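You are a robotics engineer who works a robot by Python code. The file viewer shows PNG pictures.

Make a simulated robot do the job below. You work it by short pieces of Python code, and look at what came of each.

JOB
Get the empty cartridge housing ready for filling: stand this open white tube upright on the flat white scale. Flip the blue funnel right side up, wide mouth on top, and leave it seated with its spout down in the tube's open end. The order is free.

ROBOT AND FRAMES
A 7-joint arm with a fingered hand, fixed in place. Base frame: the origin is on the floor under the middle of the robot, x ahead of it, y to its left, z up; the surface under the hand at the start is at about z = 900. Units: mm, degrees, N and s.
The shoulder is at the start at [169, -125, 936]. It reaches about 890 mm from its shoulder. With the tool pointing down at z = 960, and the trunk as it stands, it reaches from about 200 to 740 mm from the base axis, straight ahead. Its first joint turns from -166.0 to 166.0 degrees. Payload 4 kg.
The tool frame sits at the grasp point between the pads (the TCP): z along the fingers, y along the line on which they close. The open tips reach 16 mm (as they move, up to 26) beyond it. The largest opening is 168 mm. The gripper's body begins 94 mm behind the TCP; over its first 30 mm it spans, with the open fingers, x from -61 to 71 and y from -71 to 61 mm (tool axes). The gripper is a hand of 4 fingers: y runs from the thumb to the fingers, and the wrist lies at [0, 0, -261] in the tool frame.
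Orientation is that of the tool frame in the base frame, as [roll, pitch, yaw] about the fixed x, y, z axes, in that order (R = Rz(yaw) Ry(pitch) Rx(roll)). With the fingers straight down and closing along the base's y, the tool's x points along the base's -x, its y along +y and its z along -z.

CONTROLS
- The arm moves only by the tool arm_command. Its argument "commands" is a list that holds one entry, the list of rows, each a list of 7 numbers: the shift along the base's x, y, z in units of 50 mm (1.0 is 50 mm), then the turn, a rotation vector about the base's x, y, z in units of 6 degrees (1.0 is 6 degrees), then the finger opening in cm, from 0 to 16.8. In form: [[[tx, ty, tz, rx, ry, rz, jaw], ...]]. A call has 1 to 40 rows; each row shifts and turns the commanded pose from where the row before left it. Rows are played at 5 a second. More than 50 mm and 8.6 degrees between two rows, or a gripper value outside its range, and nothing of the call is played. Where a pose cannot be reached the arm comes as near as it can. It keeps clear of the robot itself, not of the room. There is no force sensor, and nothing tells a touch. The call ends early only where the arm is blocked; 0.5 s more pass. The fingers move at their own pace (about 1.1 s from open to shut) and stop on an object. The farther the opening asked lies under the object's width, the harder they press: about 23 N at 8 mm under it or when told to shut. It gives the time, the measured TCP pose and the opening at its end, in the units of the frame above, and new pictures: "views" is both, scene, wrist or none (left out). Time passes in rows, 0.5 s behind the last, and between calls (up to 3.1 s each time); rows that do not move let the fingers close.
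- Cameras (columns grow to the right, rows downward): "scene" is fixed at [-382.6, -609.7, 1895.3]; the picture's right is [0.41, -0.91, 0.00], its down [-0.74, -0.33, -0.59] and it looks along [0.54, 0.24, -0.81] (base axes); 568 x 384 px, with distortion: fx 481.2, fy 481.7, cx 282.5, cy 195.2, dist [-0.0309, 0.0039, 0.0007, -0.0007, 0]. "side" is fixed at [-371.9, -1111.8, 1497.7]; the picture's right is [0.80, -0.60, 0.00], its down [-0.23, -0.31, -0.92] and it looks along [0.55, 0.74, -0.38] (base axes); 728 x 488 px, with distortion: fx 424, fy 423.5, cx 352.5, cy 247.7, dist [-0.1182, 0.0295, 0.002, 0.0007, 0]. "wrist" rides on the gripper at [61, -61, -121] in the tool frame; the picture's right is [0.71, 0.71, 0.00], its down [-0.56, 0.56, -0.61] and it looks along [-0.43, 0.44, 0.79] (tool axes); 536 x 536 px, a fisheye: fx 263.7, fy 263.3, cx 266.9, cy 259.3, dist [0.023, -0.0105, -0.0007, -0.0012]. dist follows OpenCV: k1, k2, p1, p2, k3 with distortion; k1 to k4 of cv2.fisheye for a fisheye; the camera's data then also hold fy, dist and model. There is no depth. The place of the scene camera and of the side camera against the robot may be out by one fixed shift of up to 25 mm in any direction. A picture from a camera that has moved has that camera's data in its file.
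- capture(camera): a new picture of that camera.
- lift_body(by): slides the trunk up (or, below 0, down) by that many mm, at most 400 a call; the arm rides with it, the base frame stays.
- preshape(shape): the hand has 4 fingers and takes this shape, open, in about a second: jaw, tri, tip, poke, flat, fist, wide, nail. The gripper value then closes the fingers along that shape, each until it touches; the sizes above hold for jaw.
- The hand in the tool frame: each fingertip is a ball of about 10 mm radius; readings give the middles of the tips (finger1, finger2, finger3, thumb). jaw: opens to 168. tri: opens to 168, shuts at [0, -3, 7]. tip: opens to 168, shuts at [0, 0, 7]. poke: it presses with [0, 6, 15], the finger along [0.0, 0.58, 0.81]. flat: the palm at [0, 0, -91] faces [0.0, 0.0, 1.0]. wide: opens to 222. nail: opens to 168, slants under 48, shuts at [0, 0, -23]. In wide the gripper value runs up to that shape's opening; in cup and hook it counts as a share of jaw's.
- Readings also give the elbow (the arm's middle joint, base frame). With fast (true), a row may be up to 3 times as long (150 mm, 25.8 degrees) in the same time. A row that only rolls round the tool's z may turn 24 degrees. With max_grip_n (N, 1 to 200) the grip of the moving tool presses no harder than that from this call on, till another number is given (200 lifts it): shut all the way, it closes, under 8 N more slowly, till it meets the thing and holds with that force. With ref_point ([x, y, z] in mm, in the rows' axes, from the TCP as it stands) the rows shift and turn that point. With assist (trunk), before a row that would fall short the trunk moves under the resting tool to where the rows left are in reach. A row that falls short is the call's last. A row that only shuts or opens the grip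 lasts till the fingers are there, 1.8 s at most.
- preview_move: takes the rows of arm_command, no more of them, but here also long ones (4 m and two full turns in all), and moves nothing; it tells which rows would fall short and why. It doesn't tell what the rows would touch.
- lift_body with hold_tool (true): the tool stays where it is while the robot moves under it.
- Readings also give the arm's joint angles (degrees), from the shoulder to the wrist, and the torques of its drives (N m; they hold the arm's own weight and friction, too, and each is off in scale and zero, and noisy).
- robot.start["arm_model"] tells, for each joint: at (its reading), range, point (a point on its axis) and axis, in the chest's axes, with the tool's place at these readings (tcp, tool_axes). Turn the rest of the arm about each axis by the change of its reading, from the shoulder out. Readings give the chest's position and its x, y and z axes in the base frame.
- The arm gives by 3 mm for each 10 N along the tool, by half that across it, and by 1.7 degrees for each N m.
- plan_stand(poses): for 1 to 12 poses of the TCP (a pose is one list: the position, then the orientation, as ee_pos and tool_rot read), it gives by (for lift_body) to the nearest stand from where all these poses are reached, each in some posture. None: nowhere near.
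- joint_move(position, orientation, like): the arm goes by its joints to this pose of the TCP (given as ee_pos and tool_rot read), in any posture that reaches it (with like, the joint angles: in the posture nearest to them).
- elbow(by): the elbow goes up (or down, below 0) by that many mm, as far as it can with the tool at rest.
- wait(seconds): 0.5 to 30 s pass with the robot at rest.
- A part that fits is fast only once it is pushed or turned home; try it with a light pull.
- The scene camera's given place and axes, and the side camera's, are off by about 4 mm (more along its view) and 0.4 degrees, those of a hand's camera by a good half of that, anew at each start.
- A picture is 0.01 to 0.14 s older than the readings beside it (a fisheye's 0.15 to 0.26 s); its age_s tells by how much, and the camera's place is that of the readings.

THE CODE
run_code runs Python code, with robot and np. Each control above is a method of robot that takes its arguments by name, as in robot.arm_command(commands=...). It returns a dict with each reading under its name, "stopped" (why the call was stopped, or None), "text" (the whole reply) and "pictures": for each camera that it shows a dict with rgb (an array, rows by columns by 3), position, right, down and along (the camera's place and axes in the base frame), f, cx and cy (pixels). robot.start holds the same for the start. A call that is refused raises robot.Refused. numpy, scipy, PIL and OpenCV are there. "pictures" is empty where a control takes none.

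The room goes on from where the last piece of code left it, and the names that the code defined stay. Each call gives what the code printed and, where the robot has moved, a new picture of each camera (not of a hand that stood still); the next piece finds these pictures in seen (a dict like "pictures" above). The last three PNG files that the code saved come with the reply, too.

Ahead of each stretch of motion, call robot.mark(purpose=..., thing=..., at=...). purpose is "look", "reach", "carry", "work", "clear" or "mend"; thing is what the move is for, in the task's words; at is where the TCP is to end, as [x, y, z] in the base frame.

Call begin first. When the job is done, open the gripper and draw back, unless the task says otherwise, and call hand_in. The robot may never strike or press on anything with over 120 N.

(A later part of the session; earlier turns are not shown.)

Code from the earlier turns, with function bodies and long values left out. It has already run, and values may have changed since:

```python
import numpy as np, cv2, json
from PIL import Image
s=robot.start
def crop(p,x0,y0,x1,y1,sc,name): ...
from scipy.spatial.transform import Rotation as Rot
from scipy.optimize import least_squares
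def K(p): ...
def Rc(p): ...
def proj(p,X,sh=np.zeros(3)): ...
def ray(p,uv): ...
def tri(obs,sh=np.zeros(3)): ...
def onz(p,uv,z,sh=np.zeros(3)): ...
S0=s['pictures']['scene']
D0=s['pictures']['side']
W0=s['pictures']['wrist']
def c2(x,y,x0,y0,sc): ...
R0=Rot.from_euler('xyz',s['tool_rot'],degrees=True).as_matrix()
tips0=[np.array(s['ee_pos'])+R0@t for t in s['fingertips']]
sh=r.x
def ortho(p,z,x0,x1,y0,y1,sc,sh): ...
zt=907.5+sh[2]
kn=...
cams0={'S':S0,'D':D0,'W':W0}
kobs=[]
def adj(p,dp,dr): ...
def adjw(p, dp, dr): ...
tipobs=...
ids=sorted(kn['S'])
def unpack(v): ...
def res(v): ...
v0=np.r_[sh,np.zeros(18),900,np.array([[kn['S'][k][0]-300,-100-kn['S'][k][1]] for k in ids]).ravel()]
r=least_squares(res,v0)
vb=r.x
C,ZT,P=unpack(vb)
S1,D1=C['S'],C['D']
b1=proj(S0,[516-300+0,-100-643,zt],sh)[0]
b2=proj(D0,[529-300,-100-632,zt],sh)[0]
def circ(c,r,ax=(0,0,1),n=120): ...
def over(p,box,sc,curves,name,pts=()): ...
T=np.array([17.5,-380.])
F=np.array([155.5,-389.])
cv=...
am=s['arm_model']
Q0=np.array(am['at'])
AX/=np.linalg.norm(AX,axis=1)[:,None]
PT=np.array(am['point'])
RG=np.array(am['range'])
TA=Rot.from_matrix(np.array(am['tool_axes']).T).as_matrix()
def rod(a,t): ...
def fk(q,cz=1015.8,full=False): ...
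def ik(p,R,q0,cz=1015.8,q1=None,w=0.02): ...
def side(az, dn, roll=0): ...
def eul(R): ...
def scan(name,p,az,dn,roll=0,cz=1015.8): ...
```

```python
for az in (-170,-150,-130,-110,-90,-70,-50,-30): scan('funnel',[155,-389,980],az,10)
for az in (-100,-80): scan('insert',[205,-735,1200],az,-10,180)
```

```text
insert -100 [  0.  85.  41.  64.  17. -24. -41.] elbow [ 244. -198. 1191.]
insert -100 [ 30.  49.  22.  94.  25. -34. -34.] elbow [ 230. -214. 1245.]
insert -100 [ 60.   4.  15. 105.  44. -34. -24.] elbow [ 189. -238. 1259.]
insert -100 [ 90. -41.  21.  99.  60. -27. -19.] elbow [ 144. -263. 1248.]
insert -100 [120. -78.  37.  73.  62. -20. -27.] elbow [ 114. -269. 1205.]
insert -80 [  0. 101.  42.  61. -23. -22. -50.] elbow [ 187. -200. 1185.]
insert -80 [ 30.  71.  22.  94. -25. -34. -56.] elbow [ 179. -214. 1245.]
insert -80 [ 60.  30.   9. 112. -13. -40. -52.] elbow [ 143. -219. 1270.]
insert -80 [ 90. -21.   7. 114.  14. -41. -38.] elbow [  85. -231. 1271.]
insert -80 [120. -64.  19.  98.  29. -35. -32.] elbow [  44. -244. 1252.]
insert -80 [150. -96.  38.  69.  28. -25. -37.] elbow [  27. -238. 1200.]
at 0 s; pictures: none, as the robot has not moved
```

```python
def wrap(a): return (a+180)%360-180
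def ikall(p,R,q1,cz=1015.8):
    # near-analytic solutions for a given first joint
    w=np.array(p)-261*R[:,2];sx=np.array([60.1+166*np.cos(np.radians(q1)),-0.7-166*np.sin(np.radians(q1)),cz])
    d=w-sx;out=[]
    L1,L2=264.8,288.7;D=np.linalg.norm(d)
    if D>L1+L2-2 or D<150: return out
    bend=np.degrees(np.arccos((D*D-L1*L1-L2*L2)/(2*L1*L2)));A=np.degrees(np.arccos((D*D+L1*L1-L2*L2)/(2*L1*D)))
    for sg in (1,-1):
        az=np.degrees(np.arctan2(sg*d[1],sg*d[0]));q2=wrap(-az-q1)
        pol=np.degrees(np.arctan2(sg*np.hypot(d[0],d[1]),d[2]))
        q3=pol-A-7.8;q4=bend+2.0
        if abs(q2)>135 or not -84<q3<118 or not 2<q4<147: continue
        q=np.array([q1,q2,q3,q4,0,0,0.]);_,Rz,pts,axs=fk(q,cz,True)
        f=Rz[:,2];a6=axs[5];n=np.cross(a6,f);z=R[:,2]
        q6=np.degrees(np.arccos(np.clip(z@f,-1,1)));q5=np.degrees(np.arctan2(z@a6,z@n))
        if abs(q5)>90: q5=wrap(q5+180);q6=-q6
        best=None
        for sg5 in (1,-1):
            q[4]=sg5*q5;q[5]=q6;q[6]=0;Rz=fk(q,cz)[1];e=Rz[:,2]@z
            if best is None or e>best[0]:
                M=Rz.T@R;best=(e,q.copy(),np.degrees(np.arctan2(M[1,0],M[0,0])))
        q=best[1];q[6]=best[2]
        if abs(q[4])<84 and abs(q[5])<115: out.append(q)
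    return out
q=ikall(s['ee_pos'],R0,48.8);print(q,fk(q[0])[0])
def scan2(name,p,azs,dn,cz,roll=0):
    for az in azs:
        L=[q for q1 in range(-160,161,10) for q in ikall(p,side(az,dn,roll),q1,cz)]
        if L: print(name,'az',az,'dn',dn,'cz',cz,'n',len(L),' | '.join(str(L[i].round(0).astype(int).tolist()) for i in sorted({0,len(L)//2,len(L)-1})))
for cz in (1105,1015.8,900):
    scan2('funnel',[155,-389,980],range(-180,181,15),10,cz)
for dn in (0,30,60):
    scan2('tube',[17,-380,1120],range(-180,1,20),dn,1015.8)
```

```text
72, 96, -14] | [70, -40, 24, 109, -49, 113, -17]
funnel az -150 dn 10 cz 1015.8 n 16 [-70, 128, 52, 57, 80, 89, -177] | [20, 31, 13, 126, 77, 88, -168] | [90, -74, 24, 109, -51, 112, -17]
funnel az -135 dn 10 cz 1015.8 n 17 [-30, 95, 22, 112, 83, -68, -168] | [70, -57, 8, 134, -58, 101, -15] | [150, -134, 41, 77, -66, 109, -15]
funnel az -120 dn 10 cz 1015.8 n 15 [-70, 133, 29, 100, 77, -59, -172] | [0, 71, 0, 145, 60, -59, -177] | [140, -130, 28, 102, -69, 99, -14]
funnel az -105 dn 10 cz 1015.8 n 11 [-60, 135, 18, 118, 45, -45, 167] | [-10, 101, -1, 147, 19, -47, 151] | [140, -133, 18, 119, 77, 88, -168]
funnel az -90 dn 10 cz 1015.8 n 4 [-30, 133, 7, 135, -18, -44, 120] | [-10, 123, 0, 146, -31, -49, 110] | [120, -124, 1, 145, 81, 84, -174]
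funnel az -75 dn 10 cz 1015.8 n 3 [0, 135, 4, 141, -70, -64, 84] | [10, 131, 0, 145, -75, -68, 77] | [150, -132, 1, 144, 67, -63, -173]
funnel az -60 dn 10 cz 1015.8 n 3 [20, 130, 7, 136, -84, 82, 60] | [30, 125, 3, 141, -80, 85, 52] | [40, 120, -1, 146, -76, 87, 44]
funnel az -45 dn 10 cz 1015.8 n 8 [-160, -125, 15, 123, -44, -46, 105] | [30, 122, 14, 126, 71, 93, -90] | [60, 100, 1, 144, 64, 95, -93]
funnel az -30 dn 10 cz 1015.8 n 13 [-160, -115, 22, 112, -72, -58, 96] | [40, 109, 19, 117, 62, 102, -80] | [160, -78, 5, 139, -64, -60, 89]
funnel az -15 dn 10 cz 1015.8 n 13 [0, 135, 44, 72, 66, 111, -61] | [60, 83, 19, 117, 54, 107, -77] | [120, -8, 3, 142, -79, 86, 50]
funnel az 0 dn 10 cz 1015.8 n 15 [-160, -109, 43, 75, -81, 86, 139] | [90, 36, 16, 123, 55, 105, -79] | [160, -69, 24, 109, -82, 84, 97]
funnel az 15 dn 10 cz 1015.8 n 10 [-160, -110, 58, 47, 76, 101, -34] | [120, -17, 22, 112, 63, 102, -77] | [160, -70, 34, 90, 73, 96, -57]
funnel az 30 dn 10 cz 1015.8 n 6 [110, -9, 30, 99, 54, 114, -71] | [140, -50, 36, 86, 64, 109, -67] | [160, -74, 46, 69, 69, 109, -58]
funnel az 180 dn 10 cz 1015.8 n 10 [-40, 106, 70, 24, -78, 113, -18] | [10, 52, 36, 88, -66, 107, -14] | [50, -3, 28, 101, -52, 114, -17]
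funnel az -180 dn 10 cz 900 n 5 [-30, 96, 51, 35, -81, 114, -20] | [-10, 76, 34, 64, -76, 112, -17] | [10, 52, 23, 82, -72, 113, -16]
funnel az -165 dn 10 cz 900 n 11 [-60, 121, 60, 18, -83, 106, -23] | [-10, 73, 21, 85, -77, 99, -16] | [40, 5, 3, 109, -68, 113, -15]
funnel az -150 dn 10 cz 900 n 13 [-70, 128, 43, 50, -80, 92, -19] | [-10, 72, 7, 104, 81, 85, 177] | [50, -18, -9, 122, -69, 111, -15]
funnel az -135 dn 10 cz 900 n 7 [-70, 129, 27, 76, 83, 75, 159] | [40, -6, -25, 136, -77, 97, -15] | [70, -57, -14, 127, -67, 115, -15]
funnel az -120 dn 10 cz 900 n 16 [-40, 111, 0, 113, 83, -49, -176] | [70, -67, -29, 138, -71, 111, -15] | [140, -130, 13, 96, -73, 106, -15]
funnel az -105 dn 10 cz 900 n 14 [-60, 135, 1, 112, 72, -32, 163] | [80, -90, -39, 143, -73, 111, -16] | [140, -133, 0, 112, -78, 94, -15]
funnel az -90 dn 10 cz 900 n 9 [-30, 133, -15, 128, -46, -18, 117] | [100, -115, -41, 145, -77, 102, -16] | [140, -134, -14, 127, 83, 80, 171]
funnel az -75 dn 10 cz 900 n 1 [30, 124, -40, 144, -83, 77, 155]
funnel az -60 dn 10 cz 900 n 7 [20, 130, -15, 128, -81, 86, 146] | [50, 115, -35, 142, 76, 101, -35] | [160, -118, -30, 139, 66, -20, 145]
funnel az -45 dn 10 cz 900 n 12 [-160, -125, -4, 117, -71, -32, 109] | [50, 108, -18, 130, 71, 107, -52] | [160, -95, -29, 138, -68, -22, 110]
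funnel az -30 dn 10 cz 900 n 12 [10, 132, 16, 92, 73, 107, -47] | [70, 81, -17, 129, 67, 113, -58] | [120, -9, -42, 145, -82, 79, 156]
funnel az -15 dn 10 cz 900 n 9 [-150, -119, 23, 82, -84, 74, 155] | [100, 28, -20, 131, 71, 107, -52] | [140, -43, -16, 128, -84, 79, 148]
funnel az 0 dn 10 cz 900 n 11 [-160, -109, 31, 69, -80, 89, 156] | [110, 4, -7, 120, 70, 108, -54] | [160, -69, 8, 102, -80, 87, 148]
funnel az 15 dn 10 cz 900 n 6 [-160, -110, 50, 38, 80, 105, -26] | [140, -46, 12, 98, 74, 104, -45] | [160, -70, 21, 84, 76, 101, -35]
funnel az 30 dn 10 cz 900 n 2 [150, -62, 29, 73, 73, 115, -49] | [160, -74, 35, 63, 75, 114, -46]
funnel az 180 dn 10 cz 900 n 5 [-30, 96, 51, 35, -81, 114, -20] | [-10, 76, 34, 64, -76, 112, -17] | [10, 52, 23, 82, -72, 113, -16]
tube az -180 dn 0 cz 1015.8 n 3 [30, 46, 6, 111, -84, 103, 0] | [40, 32, 2, 115, -81, 106, -1] | [50, 16, 0, 118, -79, 111, -1]
tube az -160 dn 0 cz 1015.8 n 2 [60, -9, -20, 136, -81, 107, -1] | [70, -27, -18, 135, -77, 114, -2]
tube az -140 dn 0 cz 1015.8 n 10 [-50, 132, 13, 102, 76, -61, 177] | [0, 92, -14, 132, 67, -53, 172] | [160, -134, 14, 100, -80, 112, -1]
tube az -120 dn 0 cz 1015.8 n 9 [-30, 133, -7, 125, 32, -32, 150] | [10, 111, -32, 145, -4, -23, 134] | [150, -133, -7, 125, -84, 102, 0]
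tube az -100 dn 0 cz 1015.8 n 1 [30, 134, -32, 144, -80, -67, 122]
tube az -80 dn 0 cz 1015.8 n 3 [-160, -131, -19, 136, 23, -29, 145] | [60, 127, -24, 140, 82, 105, -51] | [70, 123, -31, 144, 81, 111, -56]
tube az -60 dn 0 cz 1015.8 n 8 [-160, -105, -14, 132, -56, -43, 111] | [-120, -133, 6, 110, -68, -52, 111] | [60, 118, -4, 122, 76, 114, -65]
tube az -40 dn 0 cz 1015.8 n 6 [-160, -92, 1, 116, -79, -71, 121] | [-130, -118, 17, 95, -83, -73, 131] | [130, 18, -27, 142, 82, 107, -51]
tube az -20 dn 0 cz 1015.8 n 3 [130, 8, -7, 125, 76, 115, -65] | [140, -9, -7, 125, 80, 109, -60] | [150, -25, -5, 123, 83, 103, -51]
tube az 0 dn 0 cz 1015.8 n 1 [160, -45, 15, 98, 80, 113, -57]
tube az -180 dn 30 cz 1015.8 n 11 [-40, 123, 45, 25, -63, 106, -65] | [10, 77, 6, 83, -60, 93, -55] | [60, 7, -15, 104, -58, 110, -45]
tube az -160 dn 30 cz 1015.8 n 15 [-90, -20, -79, 14, 62, -102, 104] | [10, 79, -11, 101, 59, 74, 155] | [80, -35, -28, 115, -58, 113, -45]
tube az -140 dn 30 cz 1015.8 n 20 [-40, 130, 4, 85, 53, 57, 136] | [60, 2, -52, 127, 58, 87, 160] | [160, -128, 3, 86, -59, 106, -47]
tube az -120 dn 30 cz 1015.8 n 19 [-20, 130, -15, 105, 17, 32, 131] | [70, -5, -70, 132, 47, 79, 130] | [160, -131, -14, 104, -60, 91, -56]
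tube az -100 dn 30 cz 1015.8 n 15 [10, 133, -25, 113, -48, 52, 142] | [80, 112, -70, 132, 64, 105, 0] | [160, -127, -32, 117, 57, 72, 149]
tube az -80 dn 30 cz 1015.8 n 15 [-160, -129, -21, 110, 15, 32, 132] | [80, 103, -49, 126, 62, 108, -16] | [160, -106, -46, 125, 31, 48, 128]
tube az -60 dn 30 cz 1015.8 n 18 [-160, -110, -18, 107, -40, 42, 142] | [80, 94, -31, 117, 59, 113, -30] | [160, -70, -45, 125, -35, 50, 143]
tube az -40 dn 30 cz 1015.8 n 12 [-160, -98, -6, 96, -57, 66, 137] | [110, 44, -33, 118, 59, 113, -30] | [160, -51, -30, 116, -57, 74, 135]
tube az -20 dn 30 cz 1015.8 n 10 [-160, -94, 11, 77, -60, 87, 127] | [120, 17, -19, 109, 57, 114, -34] | [160, -48, -13, 103, 60, 92, 0]
tube az 0 dn 30 cz 1015.8 n 5 [-160, -95, 30, 49, 62, 108, -17] | [140, -22, -3, 93, 57, 114, -34] | [160, -51, 4, 85, 59, 107, -25]
tube az -180 dn 60 cz 1015.8 n 10 [-10, 111, 26, 35, -31, 109, -118] | [40, 58, -9, 80, -30, 102, -114] | [80, -5, -20, 90, -32, 115, -89]
tube az -160 dn 60 cz 1015.8 n 14 [-30, 129, 29, 31, -27, 103, -142] | [40, 62, -18, 88, -25, 93, -145] | [100, -42, -24, 93, -32, 114, -92]
tube az -140 dn 60 cz 1015.8 n 22 [-60, -27, -68, 15, 22, -104, 18] | [60, 40, -35, 100, -19, 91, -170] | [160, -112, 1, 70, -32, 108, -103]
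tube az -120 dn 60 cz 1015.8 n 27 [-120, 16, -75, 30, 22, -112, 15] | [30, 94, -21, 91, -2, 80, 134] | [160, -110, -9, 80, -28, 97, -128]
tube az -100 dn 60 cz 1015.8 n 27 [-160, -134, 4, 65, 16, 85, 149] | [30, 104, -18, 88, -16, 84, 120] | [160, -105, -17, 88, 21, 88, 155]
tube az -80 dn 60 cz 1015.8 n 27 [-160, -126, 1, 70, 3, 80, 137] | [30, 111, -11, 82, 26, 93, 52] | [160, -95, -22, 91, 7, 81, 140]
tube az -60 dn 60 cz 1015.8 n 23 [-160, -118, 2, 68, -11, 82, 126] | [50, 97, -13, 84, 31, 105, 22] | [160, -83, -22, 91, -9, 82, 128]
tube az -40 dn 60 cz 1015.8 n 17 [-160, -112, 8, 61, -22, 90, 113] | [80, 62, -21, 91, 32, 114, 5] | [160, -73, -17, 87, -21, 88, 113]
tube az -20 dn 60 cz 1015.8 n 8 [-160, -109, 19, 47, 29, 103, 40] | [130, -24, -22, 91, 31, 106, 23] | [160, -68, -8, 80, 29, 98, 39]
tube az 0 dn 60 cz 1015.8 n 4 [130, -25, -12, 83, 32, 114, 2] | [150, -54, -4, 75, 32, 109, 12] | [160, -67, 1, 69, 32, 108, 15]
at 0 s; pictures: none, as the robot has not moved
```

```python
def margin(q): return min(164-abs(q[0]),135-abs(q[1]),q[2]+84,147-q[3],q[3]-15,84-abs(q[4]),115-abs(q[5]))
def best(p,az,dn,cz,fam):
    L=[q for q1 in range(-60,131,6) for q in ikall(p,side(az,dn),q1,cz) if q[2]>-45 and ((fam=='A' and q[5]<0) or (fam=='B' and q[5]>0 and q[4]<20))]
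    if not L: return '-'
    q=max(L,key=margin);return '%d n%d %s'%(margin(q),len(L),q.round(0).astype(int).tolist())
for name,p,azs,dns in (('tube',[17,-380,1110],(-175,-160,-145,-130),(10,20)),('scale',[205,-735,1128],(-145,-125,-105,-85),(10,20)),('funnel',[150,-395,972],(-165,-150,-135,-120,-110),(10,15)),('insert',[205,-735,1190],(-145,-125,-105,-85),(-10,))):
    for cz in (1105,1015.8,920):
        for dn in dns:
            for az in azs: print(name,cz,dn,az,' A',best(p,az,dn,cz,'A'),'  B',best(p,az,dn,cz,'B'))
print(robot.preview_move(commands=[[[-2,0.4,1,0,5,0,16.8]]]))
```

```text
tube 1105 10 -175  A -   B 15 n15 [54, 9, 4, 127, -68, 100, -14]
tube 1105 10 -160  A -   B 9 n11 [78, -40, -5, 137, -60, 106, -15]
tube 1105 10 -145  A 10 n12 [6, 83, -3, 135, 73, -58, -173]   B 7 n8 [96, -76, -7, 139, -58, 108, -15]
tube 1105 10 -130  A 16 n9 [-18, 117, 1, 130, 50, -42, 168]   B 11 n4 [126, -114, -1, 133, -64, 103, -14]
tube 1105 20 -175  A -   B 19 n13 [48, 21, -4, 124, -65, 93, -28]
tube 1105 20 -160  A -   B 12 n12 [78, -37, -15, 135, -58, 103, -27]
tube 1105 20 -145  A -   B 9 n9 [96, -73, -18, 137, -56, 106, -27]
tube 1105 20 -130  A 11 n10 [0, 105, -16, 136, 72, -25, 158]   B 15 n5 [126, -111, -11, 131, -60, 100, -27]
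tube 1015.8 10 -175  A -   B 10 n17 [48, 18, -9, 119, -74, 104, -15]
tube 1015.8 10 -160  A -   B 9 n5 [60, -8, -25, 132, -75, 104, -15]
tube 1015.8 10 -145  A -   B 5 n4 [72, -40, -39, 141, -75, 110, -16]
tube 1015.8 10 -130  A 7 n10 [-12, 113, -17, 126, 76, -30, 159]   B 3 n2 [126, -114, -16, 125, -70, 112, -15]
tube 1015.8 20 -175  A -   B 16 n14 [42, 30, -12, 112, -68, 98, -32]
tube 1015.8 20 -160  A -   B 15 n6 [54, 7, -29, 126, -69, 96, -33]
tube 1015.8 20 -145  A -   B 8 n3 [72, -35, -43, 134, -69, 106, -33]
tube 1015.8 20 -130  A -   B 5 n4 [126, -111, -21, 120, -65, 110, -30]
tube 920 10 -175  A -   B 4 n18 [48, 18, -15, 105, -80, 108, -19]
tube 920 10 -160  A -   B 3 n5 [42, 25, -28, 115, -80, 93, -21]
tube 920 10 -145  A -   B 1 n2 [66, -27, -45, 124, -83, 108, -23]
tube 920 10 -130  A -   B -
tube 920 20 -175  A -   B 13 n17 [0, 84, 8, 71, -70, 94, -45]
tube 920 20 -160  A -   B 13 n5 [42, 29, -28, 106, -70, 93, -47]
tube 920 20 -145  A -   B 14 n4 [54, 6, -45, 115, -70, 92, -58]
tube 920 20 -130  A -   B -
scale 1105 10 -145  A -   B 4 n2 [78, -25, 60, 30, -80, 92, -19]
scale 1105 10 -125  A -   B -
scale 1105 10 -105  A 21 n17 [36, 43, 27, 89, 63, -29, 159]   B -
scale 1105 10 -85  A 56 n22 [30, 63, 27, 89, -28, -17, 124]   B 17 n3 [-12, 106, 53, 43, -67, 10, 124]
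scale 1105 20 -145  A -   B 14 n3 [72, -16, 56, 29, -70, 91, -42]
scale 1105 20 -125  A -   B -
scale 1105 20 -105  A -   B -
scale 1105 20 -85  A 49 n7 [54, 32, 14, 97, -26, -2, 131]   B 43 n9 [6, 89, 39, 59, -38, 16, 137]
scale 1015.8 10 -145  A -   B 4 n2 [66, -9, 55, 22, -80, 91, -26]
scale 1015.8 10 -125  A -   B -
scale 1015.8 10 -105  A -   B -
scale 1015.8 10 -85  A 51 n12 [54, 32, 8, 96, -12, -4, 133]   B 35 n7 [0, 95, 39, 50, -43, 15, 138]
scale 1015.8 20 -145  A -   B -
scale 1015.8 20 -125  A -   B -
scale 1015.8 20 -105  A -   B -
scale 1015.8 20 -85  A -   B 65 n13 [42, 48, 13, 80, -16, 17, 137]
scale 920 10 -145  A -   B -
scale 920 10 -125  A -   B -
scale 920 10 -105  A -   B -
scale 920 10 -85  A -   B 65 n12 [54, 32, 4, 81, -3, 15, 136]
scale 920 20 -145  A -   B -
scale 920 20 -125  A -   B -
scale 920 20 -105  A -   B -
scale 920 20 -85  A -   B 57 n12 [78, -3, 4, 73, 17, 35, 129]
funnel 1105 10 -165  A -   B 21 n26 [36, 12, 40, 112, -62, 93, -15]
funnel 1105 10 -150  A -   B 23 n12 [60, -32, 36, 123, -57, 91, -16]
funnel 1105 10 -135  A 9 n13 [-12, 78, 37, 120, 74, -73, -168]   B 22 n9 [84, -73, 36, 123, -54, 92, -16]
funnel 1105 10 -120  A 26 n13 [-36, 109, 38, 118, 54, -64, -179]   B 22 n4 [108, -105, 37, 120, -61, 91, -15]
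funnel 1105 10 -110  A 19 n11 [-30, 112, 35, 128, 31, -65, 166]   B -
funnel 1105 15 -165  A -   B 23 n17 [42, 4, 35, 114, -58, 91, -21]
funnel 1105 15 -150  A -   B 24 n11 [66, -40, 31, 123, -53, 90, -22]
funnel 1105 15 -135  A 7 n11 [-6, 72, 30, 125, 77, -68, -162]   B 24 n7 [90, -79, 32, 121, -53, 91, -22]
funnel 1105 15 -120  A 25 n12 [-36, 109, 33, 118, 57, -57, -175]   B -
funnel 1105 15 -110  A 18 n11 [-30, 112, 29, 128, 33, -56, 167]   B -
funnel 1015.8 10 -165  A -   B 16 n24 [30, 22, 23, 113, -66, 98, -14]
funnel 1015.8 10 -150  A -   B 17 n12 [48, -13, 13, 129, -64, 96, -14]
funnel 1015.8 10 -135  A 4 n8 [-12, 78, 17, 124, 80, -69, -169]   B 14 n13 [78, -66, 13, 130, -57, 101, -15]
funnel 1015.8 10 -120  A 22 n11 [-36, 109, 18, 121, 62, -55, -179]   B 16 n9 [102, -100, 14, 128, -62, 98, -14]
funnel 1015.8 10 -110  A 18 n10 [-36, 116, 14, 128, 41, -48, 167]   B 15 n7 [114, -114, 13, 130, -68, 94, -14]
funnel 1015.8 15 -165  A -   B 19 n25 [30, 22, 18, 114, -64, 96, -20]
funnel 1015.8 15 -150  A -   B 18 n13 [54, -22, 9, 128, -60, 97, -20]
funnel 1015.8 15 -135  A -   B 16 n13 [78, -65, 7, 131, -56, 99, -21]
funnel 1015.8 15 -120  A 19 n12 [-24, 99, 9, 128, 65, -49, -177]   B 18 n9 [102, -99, 9, 128, -60, 96, -20]
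funnel 1015.8 15 -110  A 18 n10 [-36, 117, 10, 126, 48, -40, 168]   B 17 n6 [114, -113, 8, 130, -66, 91, -21]
funnel 920 10 -165  A -   B 11 n19 [24, 30, 9, 108, -71, 103, -14]
funnel 920 10 -150  A -   B 12 n9 [42, -3, -6, 125, -71, 103, -14]
funnel 920 10 -135  A -   B 10 n9 [54, -30, -18, 137, -71, 103, -14]
funnel 920 10 -120  A 9 n13 [-18, 93, -9, 128, 75, -46, 180]   B 9 n12 [126, -119, 9, 108, -70, 106, -14]
funnel 920 10 -110  A 20 n11 [-30, 112, -7, 127, 59, -33, 163]   B 12 n9 [114, -114, -6, 125, -71, 102, -14]
funnel 920 15 -165  A -   B 14 n20 [18, 40, 8, 104, -69, 100, -22]
funnel 920 15 -150  A -   B 14 n9 [36, 8, -9, 123, -70, 97, -22]
funnel 920 15 -135  A -   B 12 n15 [54, -28, -22, 135, -68, 101, -21]
funnel 920 15 -120  A -   B 11 n13 [126, -118, 6, 107, -67, 104, -21]
funnel 920 15 -110  A 9 n10 [-18, 103, -17, 131, 74, -25, 155]   B 14 n10 [114, -113, -9, 123, -68, 100, -21]
insert 1105 -10 -145  A 4 n10 [42, 22, 61, 35, 79, -82, 162]   B -
insert 1105 -10 -125  A 18 n21 [30, 41, 43, 67, 65, -61, 164]   B -
insert 1105 -10 -105  A 49 n25 [18, 65, 38, 77, 34, -41, 151]   B -
insert 1105 -10 -85  A 61 n26 [24, 70, 33, 85, -14, -39, 128]   B -
insert 1015.8 -10 -145  A 3 n7 [72, -17, 56, 26, 80, -89, 157]   B -
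insert 1015.8 -10 -125  A 11 n20 [42, 26, 31, 68, 73, -60, 163]   B -
insert 1015.8 -10 -105  A 37 n24 [24, 58, 26, 76, 47, -32, 150]   B -
insert 1015.8 -10 -85  A 62 n24 [24, 70, 24, 80, -21, -25, 127]   B -
insert 920 -10 -145  A -   B -
insert 920 -10 -125  A 2 n11 [66, -7, 26, 58, 82, -65, 159]   B -
insert 920 -10 -105  A 11 n17 [42, 35, 14, 75, 72, -29, 144]   B -
insert 920 -10 -85  A 63 n20 [48, 40, 7, 83, -17, -11, 132]   B 19 n2 [0, 95, 40, 35, -65, 11, 131]
{'stopped': None, 'text': 'would fall short: row 1 (row 1: joint 6 at its end (1 is at the shoulder); short by 57.0 mm and 16.0 degrees; no clear posture reaches the last pose from here; it does with the tool turned by [0.0, -30.0, 0.0] degrees about the base axes; with assist the robot looks for a place from which the rows are in reach)\nfingertips at the last pose, as now bent (base frame): [[279.0, -271.0, 1179.0], [360.0, -178.0, 1133.0], [440.0, -271.0, 1086.0], [360.0, -364.0, 1133.0]]', 'would fall short': 'row 1 (row 1: joint 6 at its end (1 is at the shoulder); short by 57.0 mm and 16.0 degrees; no clear posture reaches the last pose from here; it does with the tool turned by [0.0, -30.0, 0.0] degrees about the base axes; with assist the robot looks for a place from which the rows are in reach)', 'fingertips at the last pose, as now bent (base frame)': [[279.0, -271.0, 1179.0], [360.0, -178.0, 1133.0], [440.0, -271.0, 1086.0], [360.0, -364.0, 1133.0]], 'pictures': {}}
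at 0 s; pictures: scene, wrist, side
```

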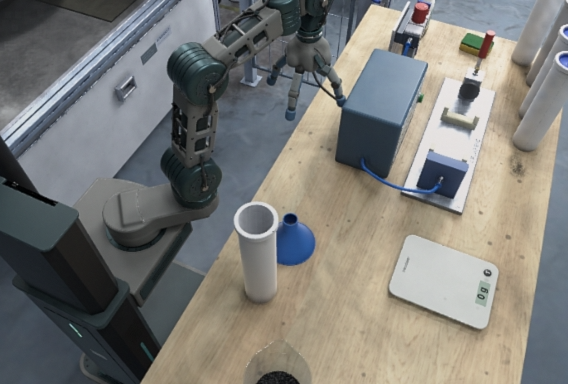

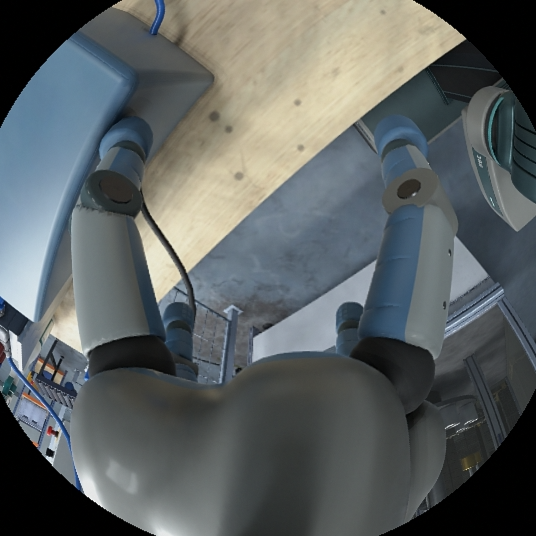

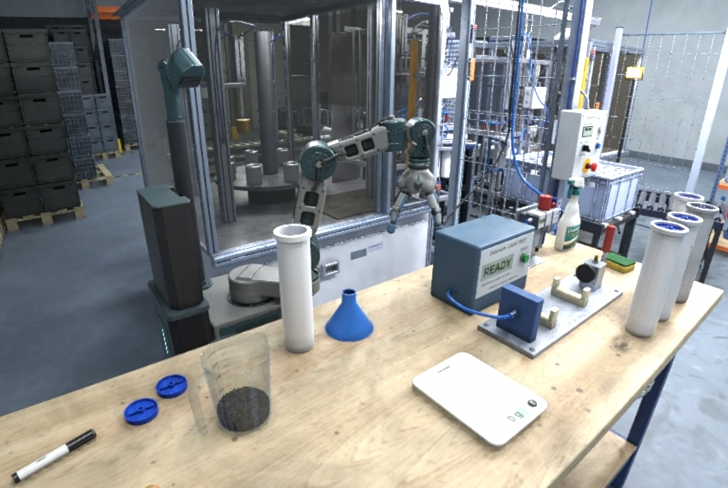

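```python
def jac(q,cz):
    p,R,pts,axs=fk(q,cz,True);J=np.r_[np.cross(axs,p-pts).T,300*axs.T]*np.pi/180;return p,R,J,pts
def ikq1(p,R,q0,cz,it=40):
    q=np.array(q0,float)
    for i in range(it):
        pp,RR,J,_=jac(q,cz);e=np.r_[p-pp,300*Rot.from_matrix(R@RR.T).as_rotvec()]
        if np.linalg.norm(e)<0.3: q[6]=wrap(q[6]);return q
        J=J[:,1:];d=np.linalg.solve(J.T@J+0.01*np.eye(6),J.T@e);m=np.abs(d).max()
        q[1:]+=d*min(1,25/m);q[1:6]=np.clip(q[1:6],RG[1:6,0],RG[1:6,1])
    return None
def sols(p,R,cz,q1s=range(-60,131,15)):
    out=[];p=np.array(p,float);w=p-261*R[:,2]
    for q1 in q1s:
        sx=np.array([60+166*np.cos(np.radians(q1)),-166*np.sin(np.radians(q1))]);a=np.degrees(np.arctan2(w[1]-sx[1],w[0]-sx[0]))
        d=wrap(np.degrees(np.arctan2(R[1,2],R[0,2]))-a)
        for q5,q6 in ((np.clip(-d,-70,70),-20),(np.clip(wrap(180-d),-70,70),110)):
            q=np.array([q1,np.clip(wrap(-a-q1),-130,130),10,110,q5,q6,0.]);M=fk(q,cz)[1].T@R;q[6]=np.degrees(np.arctan2(M[1,0],M[0,0]))
            q=ikq1(p,R,q,cz,25)
            if q is not None: out.append(q)
    return out
def best(p,az,dn,cz):
    L=sols(p,side(az,dn),cz)
    if not L: return '-'
    q=max(L,key=margin);return 'm%d q1 %d..%d %s'%(margin(q),L[0][0],L[-1][0],q.round(0).astype(int).tolist())
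import time;t=time.time()
for name,p,azs,dns in (('tube',[17,-380,1110],(-160,-140,-125,-110),(0,20)),('funnel',[150,-395,972],(-150,-135,-120,-105,-90,-60,-30),(10,))):
    for cz in (1105,1015.8):
        for dn in dns:
            for az in azs: print(name,cz,dn,az,best(p,az,dn,cz))
print(time.time()-t)
```

```text
tube 1105 0 -160 -
tube 1105 0 -140 m3 q1 -60..-30 [-45, 115, 37, 115, 80, -18, -164]
tube 1105 0 -125 m11 q1 -60..-30 [-45, 123, 29, 131, 72, -39, -162]
tube 1105 0 -110 -
tube 1105 20 -160 m10 q1 -45..30 [0, 72, 16, 122, 74, 12, -176]
tube 1105 20 -140 m25 q1 -60..0 [-30, 108, 13, 122, 56, -4, 174]
tube 1105 20 -125 m13 q1 -45..-15 [-30, 121, 1, 133, 33, -18, 159]
tube 1105 20 -110 -
tube 1015.8 0 -160 -
tube 1015.8 0 -140 m10 q1 -60..0 [-30, 103, 15, 123, 74, -17, -179]
tube 1015.8 0 -125 m11 q1 -60..-15 [-30, 115, 2, 136, 51, -35, 170]
tube 1015.8 0 -110 -
tube 1015.8 20 -160 m4 q1 -30..15 [-15, 88, 17, 97, 79, 17, 160]
tube 1015.8 20 -140 m27 q1 -60..30 [-30, 108, 4, 111, 57, 7, 157]
tube 1015.8 20 -125 m16 q1 -45..15 [-15, 113, -17, 130, 25, -1, 145]
tube 1015.8 20 -110 -
funnel 1105 10 -150 m10 q1 -15..75 [60, -48, 49, 133, 73, 47, -122]
funnel 1105 10 -135 m7 q1 -60..90 [90, -96, 50, 129, 76, 50, -125]
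funnel 1105 10 -120 m11 q1 -60..120 [-60, 115, 54, 109, 72, -20, -157]
funnel 1105 10 -105 m12 q1 -60..-45 [-60, 122, 49, 123, 68, -44, -157]
funnel 1105 10 -90 -
funnel 1105 10 -60 -
funnel 1105 10 -30 m10 q1 45..60 [60, 107, 48, 136, -71, 45, 29]
funnel 1015.8 10 -150 -
funnel 1015.8 10 -135 m6 q1 -60..75 [-45, 98, 42, 105, 77, -1, -169]
funnel 1015.8 10 -120 m16 q1 -60..-30 [-60, 115, 36, 113, 68, -16, -171]
funnel 1015.8 10 -105 m10 q1 -60..-30 [-60, 124, 27, 128, 54, -37, -177]
funnel 1015.8 10 -90 -
funnel 1015.8 10 -60 -
funnel 1015.8 10 -30 -
9.806297063827515
at 0 s; pictures: none, as the robot has not moved
```

```python
from scipy.spatial.transform import Slerp
def rows_from(poses,jaws):
    rows=[]
    for (p0,Ra),(p1,Rb),j in zip(poses[:-1],poses[1:],jaws):
        rows.append([*((np.array(p1)-p0)/50),*(Rot.from_matrix(Rb@Ra.T).as_rotvec(degrees=True)/6),j])
    return [[float(x) for x in r] for r in rows]
def prev(poses,jaw=16.8):
    o=robot.preview_move(commands=[rows_from([(np.array(p,float),R) for p,R in poses],[jaw]*40)]);return o['text'].split('\n')[0]
P0=np.array(s['ee_pos'])
for cz in (950,880):
    for dn in (10,20):
        for az in (-135,-120,-105): print('funnel',cz,dn,az,best([150,-395,972],az,dn,cz))
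for roll in (0,90,-90):
  print(roll,Rot.from_matrix(side(-135,10,roll)@R0.T).magnitude()*57.3)
  for az,dn in ((-135,10),(-125,10),(-140,20)):
    Rg=side(az,dn,roll);pg=np.array([17,-380,1105.])
    Rm=Slerp([0,1],Rot.from_matrix([R0,Rg]))(0.5).as_matrix()
    print(roll,az,dn,prev([(P0,R0),([420,-280,1140],R0),([240,-360,1160],Rm),(pg-70*Rg[:,2],Rg),(pg,Rg),(pg+[0,0,50],Rg),([205,-735,1160],side(-90,dn,roll)),([205,-735,1122],side(-90,dn,roll))]))
```

```text
funnel 950 10 -135 m7 q1 -60..0 [-30, 84, 25, 116, 77, 0, -175]
funnel 950 10 -120 m19 q1 -60..-15 [-45, 103, 19, 123, 64, -15, -179]
funnel 950 10 -105 m12 q1 -60..-30 [-45, 116, 7, 135, 41, -32, 166]
funnel 950 20 -135 m15 q1 -60..15 [-30, 86, 18, 113, 69, 8, 175]
funnel 950 20 -120 m28 q1 -60..-15 [-45, 106, 12, 118, 53, -3, 169]
funnel 950 20 -105 m15 q1 -60..-15 [-45, 120, 1, 129, 29, -15, 154]
funnel 880 10 -135 m6 q1 -60..0 [-30, 84, 16, 110, 77, 3, 170]
funnel 880 10 -120 m23 q1 -60..0 [-45, 103, 9, 117, 61, -8, 166]
funnel 880 10 -105 m17 q1 -60..-15 [-45, 117, -4, 129, 34, -19, 154]
funnel 880 20 -135 m12 q1 -60..0 [-30, 86, 12, 103, 72, 13, 160]
funnel 880 20 -120 m28 q1 -60..15 [-45, 106, 6, 110, 54, 6, 156]
funnel 880 20 -105 m18 q1 -60..0 [-30, 111, -15, 129, 23, -2, 145]
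0 79.86456533480629
0 -135 10 would fall short: row 2, 3, 4, 5, 6, 7 (row 2: joint 6 at its end (1 is at the shoulder); short by 63.0 mm and 13.0 degrees; another posture of the arm reaches the last pose; with assist the robot looks for a place from which the rows are in reach)
0 -125 10 would fall short: row 2, 3, 4, 5, 6, 7 (row 2: joint 5, 6 at its end (1 is at the shoulder); short by 18.0 mm and 5.0 degrees; another posture of the arm reaches the last pose; with assist the robot looks for a place from which the rows are in reach)
0 -140 20 would fall short: row 2, 3, 4, 5, 6, 7 (row 2: joint 6 at its end (1 is at the shoulder); short by 45.0 mm and 8.0 degrees; another posture of the arm reaches the last pose; with assist the robot looks for a place from which the rows are in reach)
90 114.26002240829398
90 -135 10 would fall short: row 3, 4, 5, 6, 7 (row 3: joint 2, 4, 5 at its end (1 is at the shoulder); short by 174.0 mm and 55.0 degrees; another posture of the arm reaches the last pose; with assist the robot looks for a place from which the rows are in reach)
90 -125 10 would fall short: row 2, 3, 4, 5, 6, 7 (row 2: joint 2, 5 at its end (1 is at the shoulder); short by 10.0 mm and 3.0 degrees; another posture of the arm reaches the last pose; with assist the robot looks for a place from which the rows are in reach)
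90 -140 20 would fall short: row 3, 4, 5, 6, 7 (row 3: joint 2, 5, 6 at its end (1 is at the shoulder); short by 148.0 mm and 47.0 degrees; another posture of the arm reaches the last pose; with assist the robot looks for a place from which the rows are in reach)
-90 114.41303700981736
-90 -135 10 would fall short: row 2, 3, 4, 5, 6, 7 (row 2: joint 6 at its end (1 is at the shoulder); short by 159.0 mm and 46.0 degrees; another posture of the arm reaches the last pose; with assist the robot looks for a place from which the rows are in reach)
-90 -125 10 would fall short: row 2, 3, 4, 5, 6, 7 (row 2: joint 6 at its end (1 is at the shoulder); short by 158.0 mm and 48.0 degrees; another posture of the arm reaches the last pose; with assist the robot looks for a place from which the rows are in reach)
-90 -140 20 would fall short: row 2, 3, 4, 5, 6, 7 (row 2: joint 6 at its end (1 is at the shoulder); short by 157.0 mm and 42.0 degrees; another posture of the arm reaches the last pose; with assist the robot looks for a place from which the rows are in reach)
at 0 s; pictures: scene, wrist, side
```

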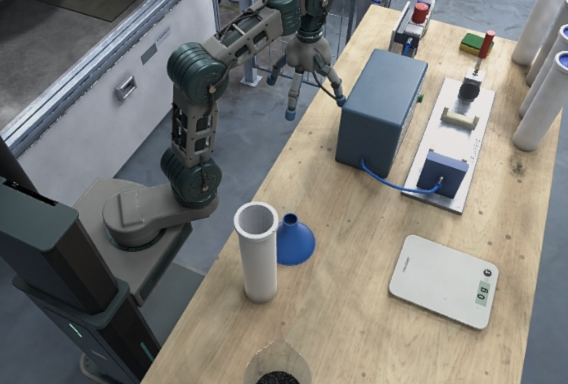

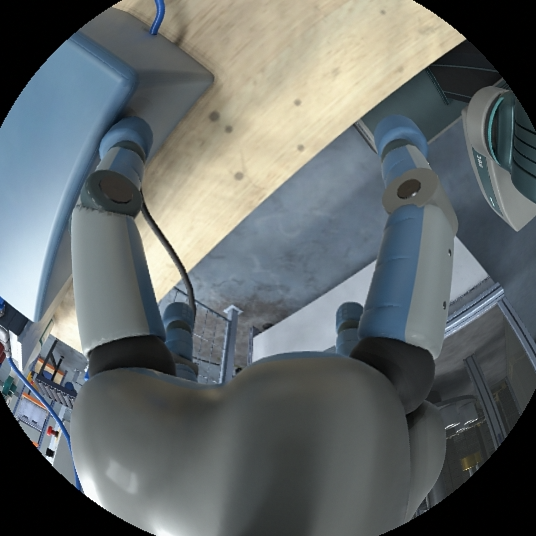

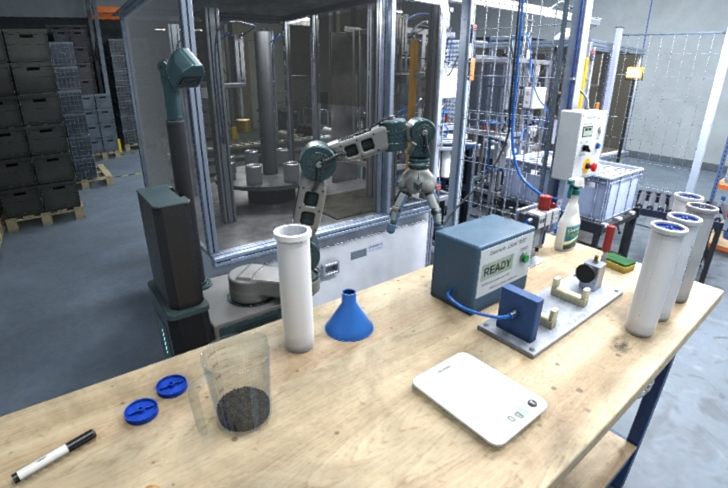

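```python
def handpts(op=168):
    rt=op/2+10;rk=77-(94-rt)*0.45;P=[];
    for d in ([1,0],[0,1],[-1,0],[0,-1]):
        d=np.array(d,float)
        for a,b in (((43,-97),(rk,-47)),((rk,-47),(rt,7))):
            for t in np.linspace(0,1,4): P.append([*(d*(a[0]+t*(b[0]-a[0]))),a[1]+t*(b[1]-a[1]),12])
        P.append([*(d*35),-122,30])
    P+= [[0,0,-140,48],[0,0,-190,36],[0,0,-225,36],[61,-61,-121,16]]
    return np.array(P)
def body(q,cz,op=168):
    p,R,pts,axs=fk(q,cz,True);H=handpts(op);A=[np.c_[p+H[:,:3]@R.T,H[:,3]]]
    for i,j,r_ in ((2,3,55),(3,4,48),(4,5,48)):
        A.append(np.array([[*(pts[i]+t*(pts[j]-pts[i])),r_] for t in np.linspace(0,1,6)]))
    A.append([[*pts[1],70],[*(pts[1]-[0,0,50]),70]])
    return np.vstack(A)
def dbox(P,lo,hi): return np.linalg.norm(np.maximum(np.maximum(np.array(lo)-P[:,:3],P[:,:3]-hi),0),axis=1)-P[:,3]
def dcyl(P,c,r,z0,z1): return np.hypot(np.maximum(np.hypot(P[:,0]-c[0],P[:,1]-c[1])-r,0),np.maximum(np.maximum(z0-P[:,2],P[:,2]-z1),0))-P[:,3]
def clear(P,tube=(17.5,-380,899),fun=True):
    o={'table':dbox(P,[-700,-940,860],[1100,-249,899]),'box':dbox(P,[437,-540,899],[720,-396,1093]),'fix':dbox(P,[385,-745,899],[900,-470,1015]),'beaker':dcyl(P,(-195,-505),80,899,1060)}
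    if tube is not None: o['tube']=np.minimum(dcyl(P,tube,34,tube[2],tube[2]+284),dcyl(P,tube,39,tube[2]+272,tube[2]+284))
    if fun: o['funnel']=np.min([dcyl(P,F,max(17,60.5-0.59*h),899,899+h+3) for h in range(0,100,6)],axis=0)
    return {k:int(v.min()) for k,v in o.items()}
def jpath(qa,qb,cz,n=11,**k):
    for t in np.linspace(0,1,n):
        q=qa+t*(qb-qa);p,R=fk(q,cz);print(round(t,2),p.round(0),R[:,2].round(2),clear(body(q,cz),**k))
Rg=side(-135,12,90);pg=np.array([17.5,-380,1100.])
for back,up in ((0,0),(70,0),(90,30)):
    print(back,up,[q.round(0) for q in sols(pg-back*Rg[:,2]+[0,0,up],Rg,1015.8,range(-60,1,15))])
qb=sols(pg-80*Rg[:,2]+[0,0,20],Rg,1015.8,[-40])[0];print(qb)
jpath(Q0,qb,1015.8)
```

```text
0 0 [array([ -60.,  130.,   18.,  105.,   63.,   -2., -106.]), array([ -45.,  120.,   11.,  114.,   59.,   -6., -105.]), array([ -30.,  109.,    3.,  123.,   56.,   -9., -105.]), array([ -15.,   96.,   -6.,  133.,   54.,  -10., -105.]), array([   0.,   81.,  -15.,  142.,   54.,  -10., -105.])]
70 0 [array([ -60.,  117.,   12.,  111.,   73.,    3., -103.]), array([ -45.,  106.,    4.,  121.,   70.,    1., -101.]), array([ -30.,   93.,   -5.,  131.,   69.,   -0., -101.]), array([ -15.,   76.,  -15.,  140.,   70.,    0., -101.])]
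90 30 [array([ -60.,  113.,    8.,  107.,   77.,    7., -109.]), array([ -45.,  101.,   -0.,  118.,   74.,    5., -108.]), array([ -30.,   87.,   -9.,  127.,   74.,    5., -108.]), array([ -15.,   69.,  -19.,  136.,   76.,    7., -108.])]
[ -40.     99.28   -1.73  122.18   71.7     3.26 -105.52]
0.0 [ 463. -291. 1089.] [-0. -0. -1.] {'table': 53, 'box': -1, 'fix': 95, 'beaker': 376, 'tube': 192, 'funnel': 133}
0.1 [ 489. -310. 1072.] [ 0.08 -0.06 -1.  ] {'table': 71, 'box': -12, 'fix': 73, 'beaker': 401, 'tube': 217, 'funnel': 153}
0.2 [ 499. -335. 1057.] [ 0.13 -0.15 -0.98] {'table': 92, 'box': -12, 'fix': 52, 'beaker': 427, 'tube': 243, 'funnel': 176}
0.3 [ 492. -360. 1045.] [ 0.13 -0.26 -0.96] {'table': 103, 'box': -12, 'fix': 37, 'beaker': 451, 'tube': 268, 'funnel': 200}
0.4 [ 465. -383. 1038.] [ 0.09 -0.39 -0.92] {'table': 88, 'box': -12, 'fix': 30, 'beaker': 475, 'tube': 293, 'funnel': 204}
0.5 [ 421. -400. 1035.] [-0.   -0.51 -0.86] {'table': 78, 'box': -12, 'fix': 41, 'beaker': 449, 'tube': 271, 'funnel': 168}
0.6 [ 362. -408. 1040.] [-0.13 -0.61 -0.78] {'table': 76, 'box': 0, 'fix': 54, 'beaker': 386, 'tube': 221, 'funnel': 124}
0.7 [ 292. -404. 1052.] [-0.28 -0.68 -0.67] {'table': 82, 'box': 52, 'fix': 59, 'beaker': 321, 'tube': 147, 'funnel': 76}
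0.8 [ 217. -388. 1073.] [-0.44 -0.72 -0.54] {'table': 98, 'box': 128, 'fix': 103, 'beaker': 266, 'tube': 72, 'funnel': 38}
0.9 [ 142. -360. 1101.] [-0.58 -0.72 -0.39] {'table': 123, 'box': 201, 'fix': 184, 'beaker': 238, 'tube': 16, 'funnel': 42}
1.0 [  73. -325. 1137.] [-0.69 -0.69 -0.21] {'table': 159, 'box': 268, 'fix': 272, 'beaker': 232, 'tube': 39, 'funnel': 63}
at 0 s; pictures: none, as the robot has not moved
```

```python
from scipy.optimize import minimize
AZ,DN=-132,8
Rg=side(AZ,DN,90);axis=np.array([17.5,-380,1095.]);pg=axis-11*Rg[:,2]
ppre=pg-75*Rg[:,2]+[0,0,15]
qb=sols(ppre,Rg,1015.8,[-35])[0];print(qb,ppre)
def bez(c,t): return (1-t)**3*c[0]+3*t*(1-t)**2*c[1]+3*t*t*(1-t)*c[2]+t**3*c[3]
def cost(v):
    c=[Q0,v[:7],v[7:],qb];ts=np.linspace(0,1,16);Q=np.array([bez(c,t) for t in ts]);PR=[fk(q) for q in Q];P=np.array([a for a,b in PR])
    o=list((np.diff(Q,axis=0)*0.5).ravel())+list((np.diff(P,axis=0)*0.45).ravel())
    for t,q in zip(ts,Q):
        B=body(q,1015.8);db=dbox(B,[437,-540,899],[720,-396,1093]).min();dt=dcyl(B,T,39,899,1183).min();df=dcyl(B,F,40,899,1000).min()
        o+=[3*max(0,min(50,t*300)-db),3*max(0,35-dt),3*max(0,45-df),3*max(0,12-margin(q))]
    return np.array(o)
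r=least_squares(cost,np.r_[Q0+(qb-Q0)/3,Q0+2*(qb-Q0)/3],max_nfev=30);cb=[Q0,r.x[:7],r.x[7:],qb]
N=22;tt=np.linspace(0,1,N+1);tt=0.5*tt+0.5*(3*tt**2-2*tt**3)
path1=[fk(bez(cb,t)) for t in tt];path1[0]=(P0,R0)
for t,(p,R) in list(zip(tt,path1))[::2]: q=bez(cb,t);print(q.round(0),p.round(0),R[:,2].round(2),clear(body(q,1015.8)))
def simulate(poses,q,cz,W=np.ones(7)):
    q=np.array(q,float);out=[]
    for (pa,Ra),(pb,Rb) in zip(poses[:-1],poses[1:]):
        n=int(max(2,np.linalg.norm(np.array(pb)-pa)/8,Rot.from_matrix(Rb@Ra.T).magnitude()*57/2));sl=Slerp([0,1],Rot.from_matrix([Ra,Rb]))
        for t in np.linspace(0,1,n+1)[1:]:
            p=np.array(pa)+t*(np.array(pb)-pa);R=sl(t).as_matrix()
            for _ in range(2):
                pp,RR,J,_=jac(q,cz);e=np.r_[p-pp,300*Rot.from_matrix(R@RR.T).as_rotvec()];Jw=J*W
                q=q+W*(Jw.T@np.linalg.solve(Jw@Jw.T+1e-3*np.eye(6),e))
        out.append(q.copy())
    return out
print('min-norm',[q.round(0) for q in simulate(path1,Q0,1015.8)[3::6]])
Rs=side(-92,DN,90);ps=np.array([205,-735,1095+17.])-11*Rs[:,2]
rest=[(pg,Rg),(pg+[0,0,45],Rg),(ps+[0,0,30],Rs),(ps,Rs),(ps-90*Rs[:,2],Rs)]
print(prev(path1+rest))
```

```text
[-35.    93.37  -5.56 135.27  72.27  -4.08 -97.08] [  74.49 -316.71 1121.97]
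[  49.  -19.    5.   77.   -0.   98. -119.] [ 463. -290. 1088.] [-0. -0. -1.] {'table': 53, 'box': -1, 'fix': 95, 'beaker': 376, 'tube': 192, 'funnel': 133}
[  43.  -10.   -5.   85.    9.   95. -118.] [ 439. -290. 1103.] [ 0.08 -0.04 -1.  ] {'table': 64, 'box': 12, 'fix': 108, 'beaker': 392, 'tube': 207, 'funnel': 145}
[  36.    1.  -16.   95.   19.   90. -116.] [ 409. -289. 1112.] [ 0.16 -0.12 -0.98] {'table': 81, 'box': 55, 'fix': 125, 'beaker': 413, 'tube': 229, 'funnel': 163}
[  27.   13.  -25.  103.   30.   83. -115.] [ 376. -289. 1114.] [ 0.2  -0.25 -0.95] {'table': 103, 'box': 48, 'fix': 154, 'beaker': 436, 'tube': 224, 'funnel': 167}
[  17.   27.  -32.  110.   39.   74. -113.] [ 339. -291. 1112.] [ 0.17 -0.4  -0.9 ] {'table': 130, 'box': 69, 'fix': 154, 'beaker': 393, 'tube': 198, 'funnel': 136}
[   7.   40.  -35.  116.   47.   63. -111.] [ 298. -296. 1111.] [ 0.07 -0.54 -0.84] {'table': 144, 'box': 117, 'fix': 168, 'beaker': 353, 'tube': 152, 'funnel': 120}
[  -4.   52.  -34.  119.   53.   52. -109.] [ 253. -303. 1113.] [-0.08 -0.65 -0.75] {'table': 136, 'box': 119, 'fix': 177, 'beaker': 317, 'tube': 111, 'funnel': 125}
[ -13.   63.  -30.  122.   57.   39. -107.] [ 207. -310. 1116.] [-0.25 -0.72 -0.65] {'table': 133, 'box': 146, 'fix': 173, 'beaker': 286, 'tube': 76, 'funnel': 123}
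[ -21.   73.  -24.  125.   62.   26. -105.] [ 163. -316. 1120.] [-0.42 -0.74 -0.52] {'table': 133, 'box': 187, 'fix': 188, 'beaker': 264, 'tube': 51, 'funnel': 105}
[ -27.   81.  -17.  129.   65.   14. -102.] [ 124. -319. 1123.] [-0.55 -0.75 -0.38] {'table': 136, 'box': 229, 'fix': 216, 'beaker': 251, 'tube': 40, 'funnel': 70}
[-32.  88. -11. 132.  69.   4. -99.] [  94. -319. 1123.] [-0.63 -0.74 -0.24] {'table': 140, 'box': 259, 'fix': 247, 'beaker': 246, 'tube': 41, 'funnel': 54}
[-35.  93.  -6. 135.  72.  -4. -97.] [  74. -317. 1122.] [-0.66 -0.74 -0.14] {'table': 144, 'box': 274, 'fix': 272, 'beaker': 230, 'tube': 44, 'funnel': 50}
min-norm [array([ 43.,  -6., -16.,  95.,   1.,  89., -99.]), array([  -2.,   62.,  -31.,  114.,   28.,   63., -105.]), array([ -18.,   69.,  -25.,  127.,   63.,   27., -105.]), array([-17.,  73., -18., 147.,  74.,  -3., -97.])]
every row is in reach
at 0 s; pictures: scene, wrist, side
```

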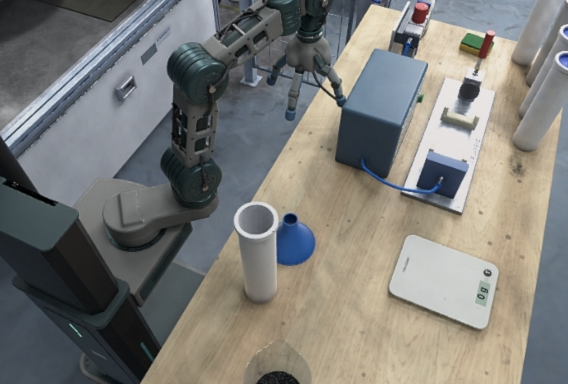

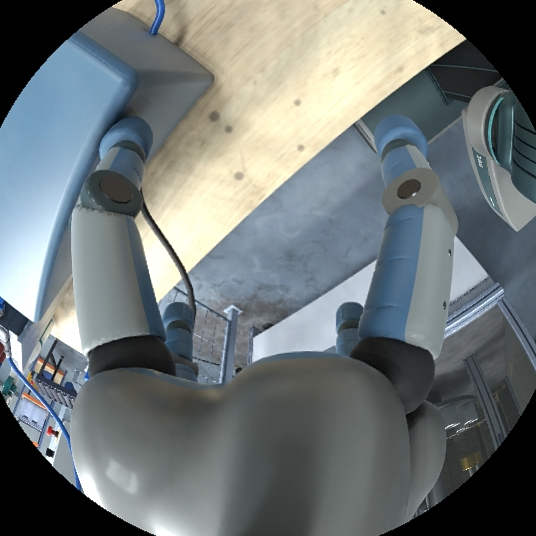

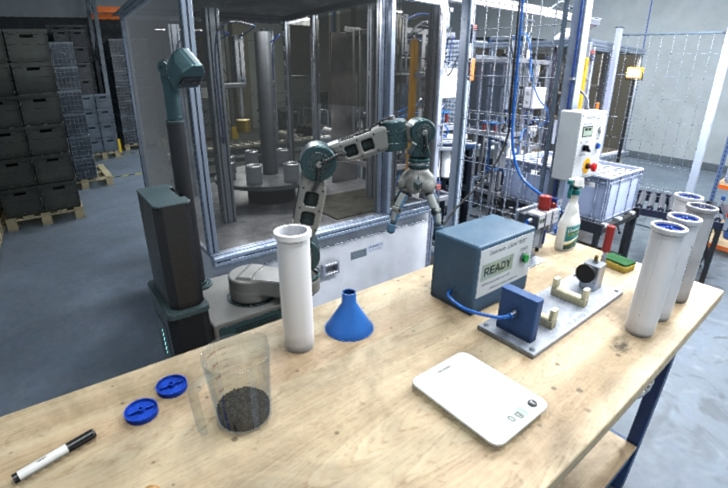

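```python
Rf=side(-118,10,90);pf=np.array([155.5,-389,899+80.]);Ri=side(-92,-10,270);pi_=np.array([205,-735,1200.])
more=[(pf+[25,45,110],Rf),(pf,Rf),(pf+[0,0,100],Rf),(pf+[15,-90,180],side(-110,5,180)),(pi_+[0,90,40],Ri),(pi_+[0,0,40],Ri),(pi_,Ri),(pi_+[0,100,0],Ri)]
p1=[(p+np.array([0,8*min(1,i/1.5)*max(0,1-i/12),0]),R) for i,(p,R) in enumerate(path1)]
print(prev(p1+rest+more))
LOG=[]
def show(o):
    print({k:o[k] for k in ('stopped','time','ee_pos','tool_rot','gripper_width','fingertips','joint angles','chest position') if k in o})
def pose(o): return np.array(o['ee_pos'],float),Rot.from_euler('xyz',o['tool_rot'],degrees=True).as_matrix()
def go(poses,jaws,**k):
    global last,cmd
    rows=rows_from(poses,jaws if hasattr(jaws,'__len__') else [jaws]*40)
    o=robot.arm_command(commands=[rows],**k);last=o;cmd=poses[-1];LOG.append(o);show(o);return o
rows=np.array(rows_from(p1,[16.8]*40));print(np.linalg.norm(rows[:,:3],axis=1).max()*50,np.linalg.norm(rows[:,3:6],axis=1).max()*6)
robot.mark(purpose='reach',thing='open white tube',at=[float(x) for x in pg.round(0)])
o=go(p1,16.8)
```

```text
every row is in reach
23.516214338459385 8.917055152366144
Traceback (most recent call last):
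  File "code14", line 16, in <module>
    o=go(p1,16.8)
  File "code14", line 13, in go
    o=robot.arm_command(commands=[rows],**k);last=o;cmd=poses[-1];LOG.append(o);show(o);return o
Refused: row 4 steps farther than a row can; nothing moved
at 0 s; pictures: scene, wrist, side
```

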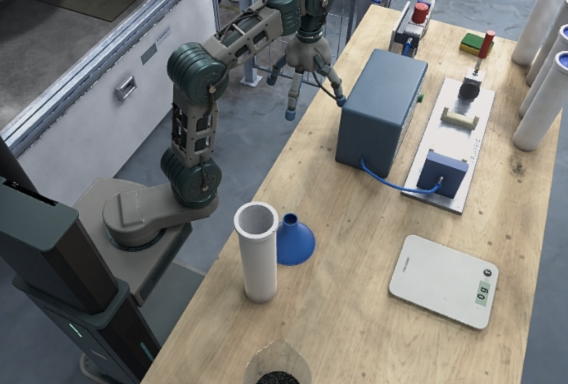

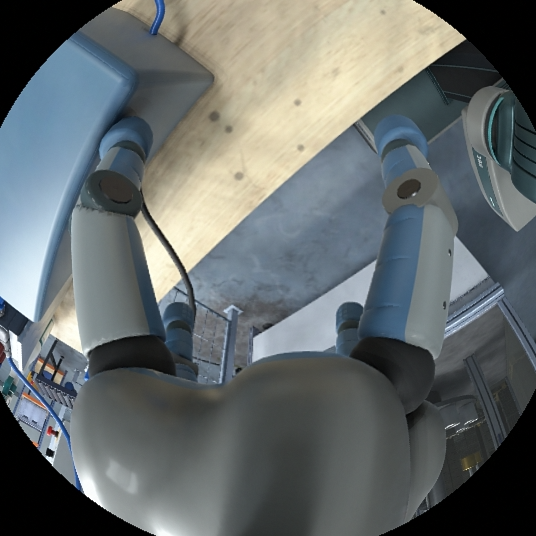

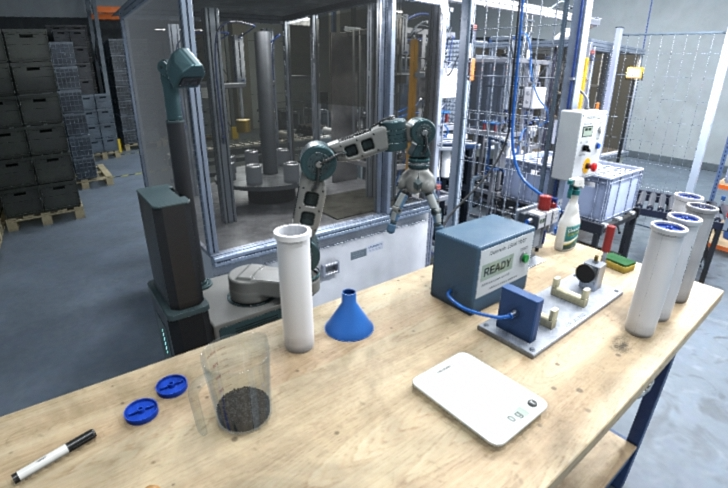

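```python
N=26;tt=np.linspace(0,1,N+1);tt=0.5*tt+0.5*(3*tt**2-2*tt**3)
path1=[fk(bez(cb,t)) for t in tt];path1[0]=(P0,R0);path1[-1]=(ppre,Rg)
p1=[(p+np.array([0,8*min(1,i/1.5)*max(0,1-i/14),0]),R) for i,(p,R) in enumerate(path1)]
t_=prev(p1+rest+more);print(t_)
assert t_.startswith('every')
robot.mark(purpose='reach',thing='open white tube',at=[float(x) for x in pg.round(0)])
o=go(p1,16.8)
print(ppre,eul(Rg))
```

```text
every row is in reach
{'stopped': None, 'time': 5.7, 'ee_pos': [74.7, -317.0, 1121.4], 'tool_rot': [-101.4, 44.6, 130.2], 'gripper_width': 168.1, 'fingertips': [[93.3, 0.2, 7.1], [0.2, 92.7, 7.8], [-93.2, 0.2, 6.9], [0.1, -92.7, 7.3]], 'joint angles': [-21.7, 79.6, -14.4, 143.5, 72.3, -3.7, -97.5], 'chest position': [-0.0, -0.4, 1016.3]}
[  74.49 -316.71 1121.97] [-101.24   44.45  130.08]
at 6 s; pictures: scene, wrist, side
```

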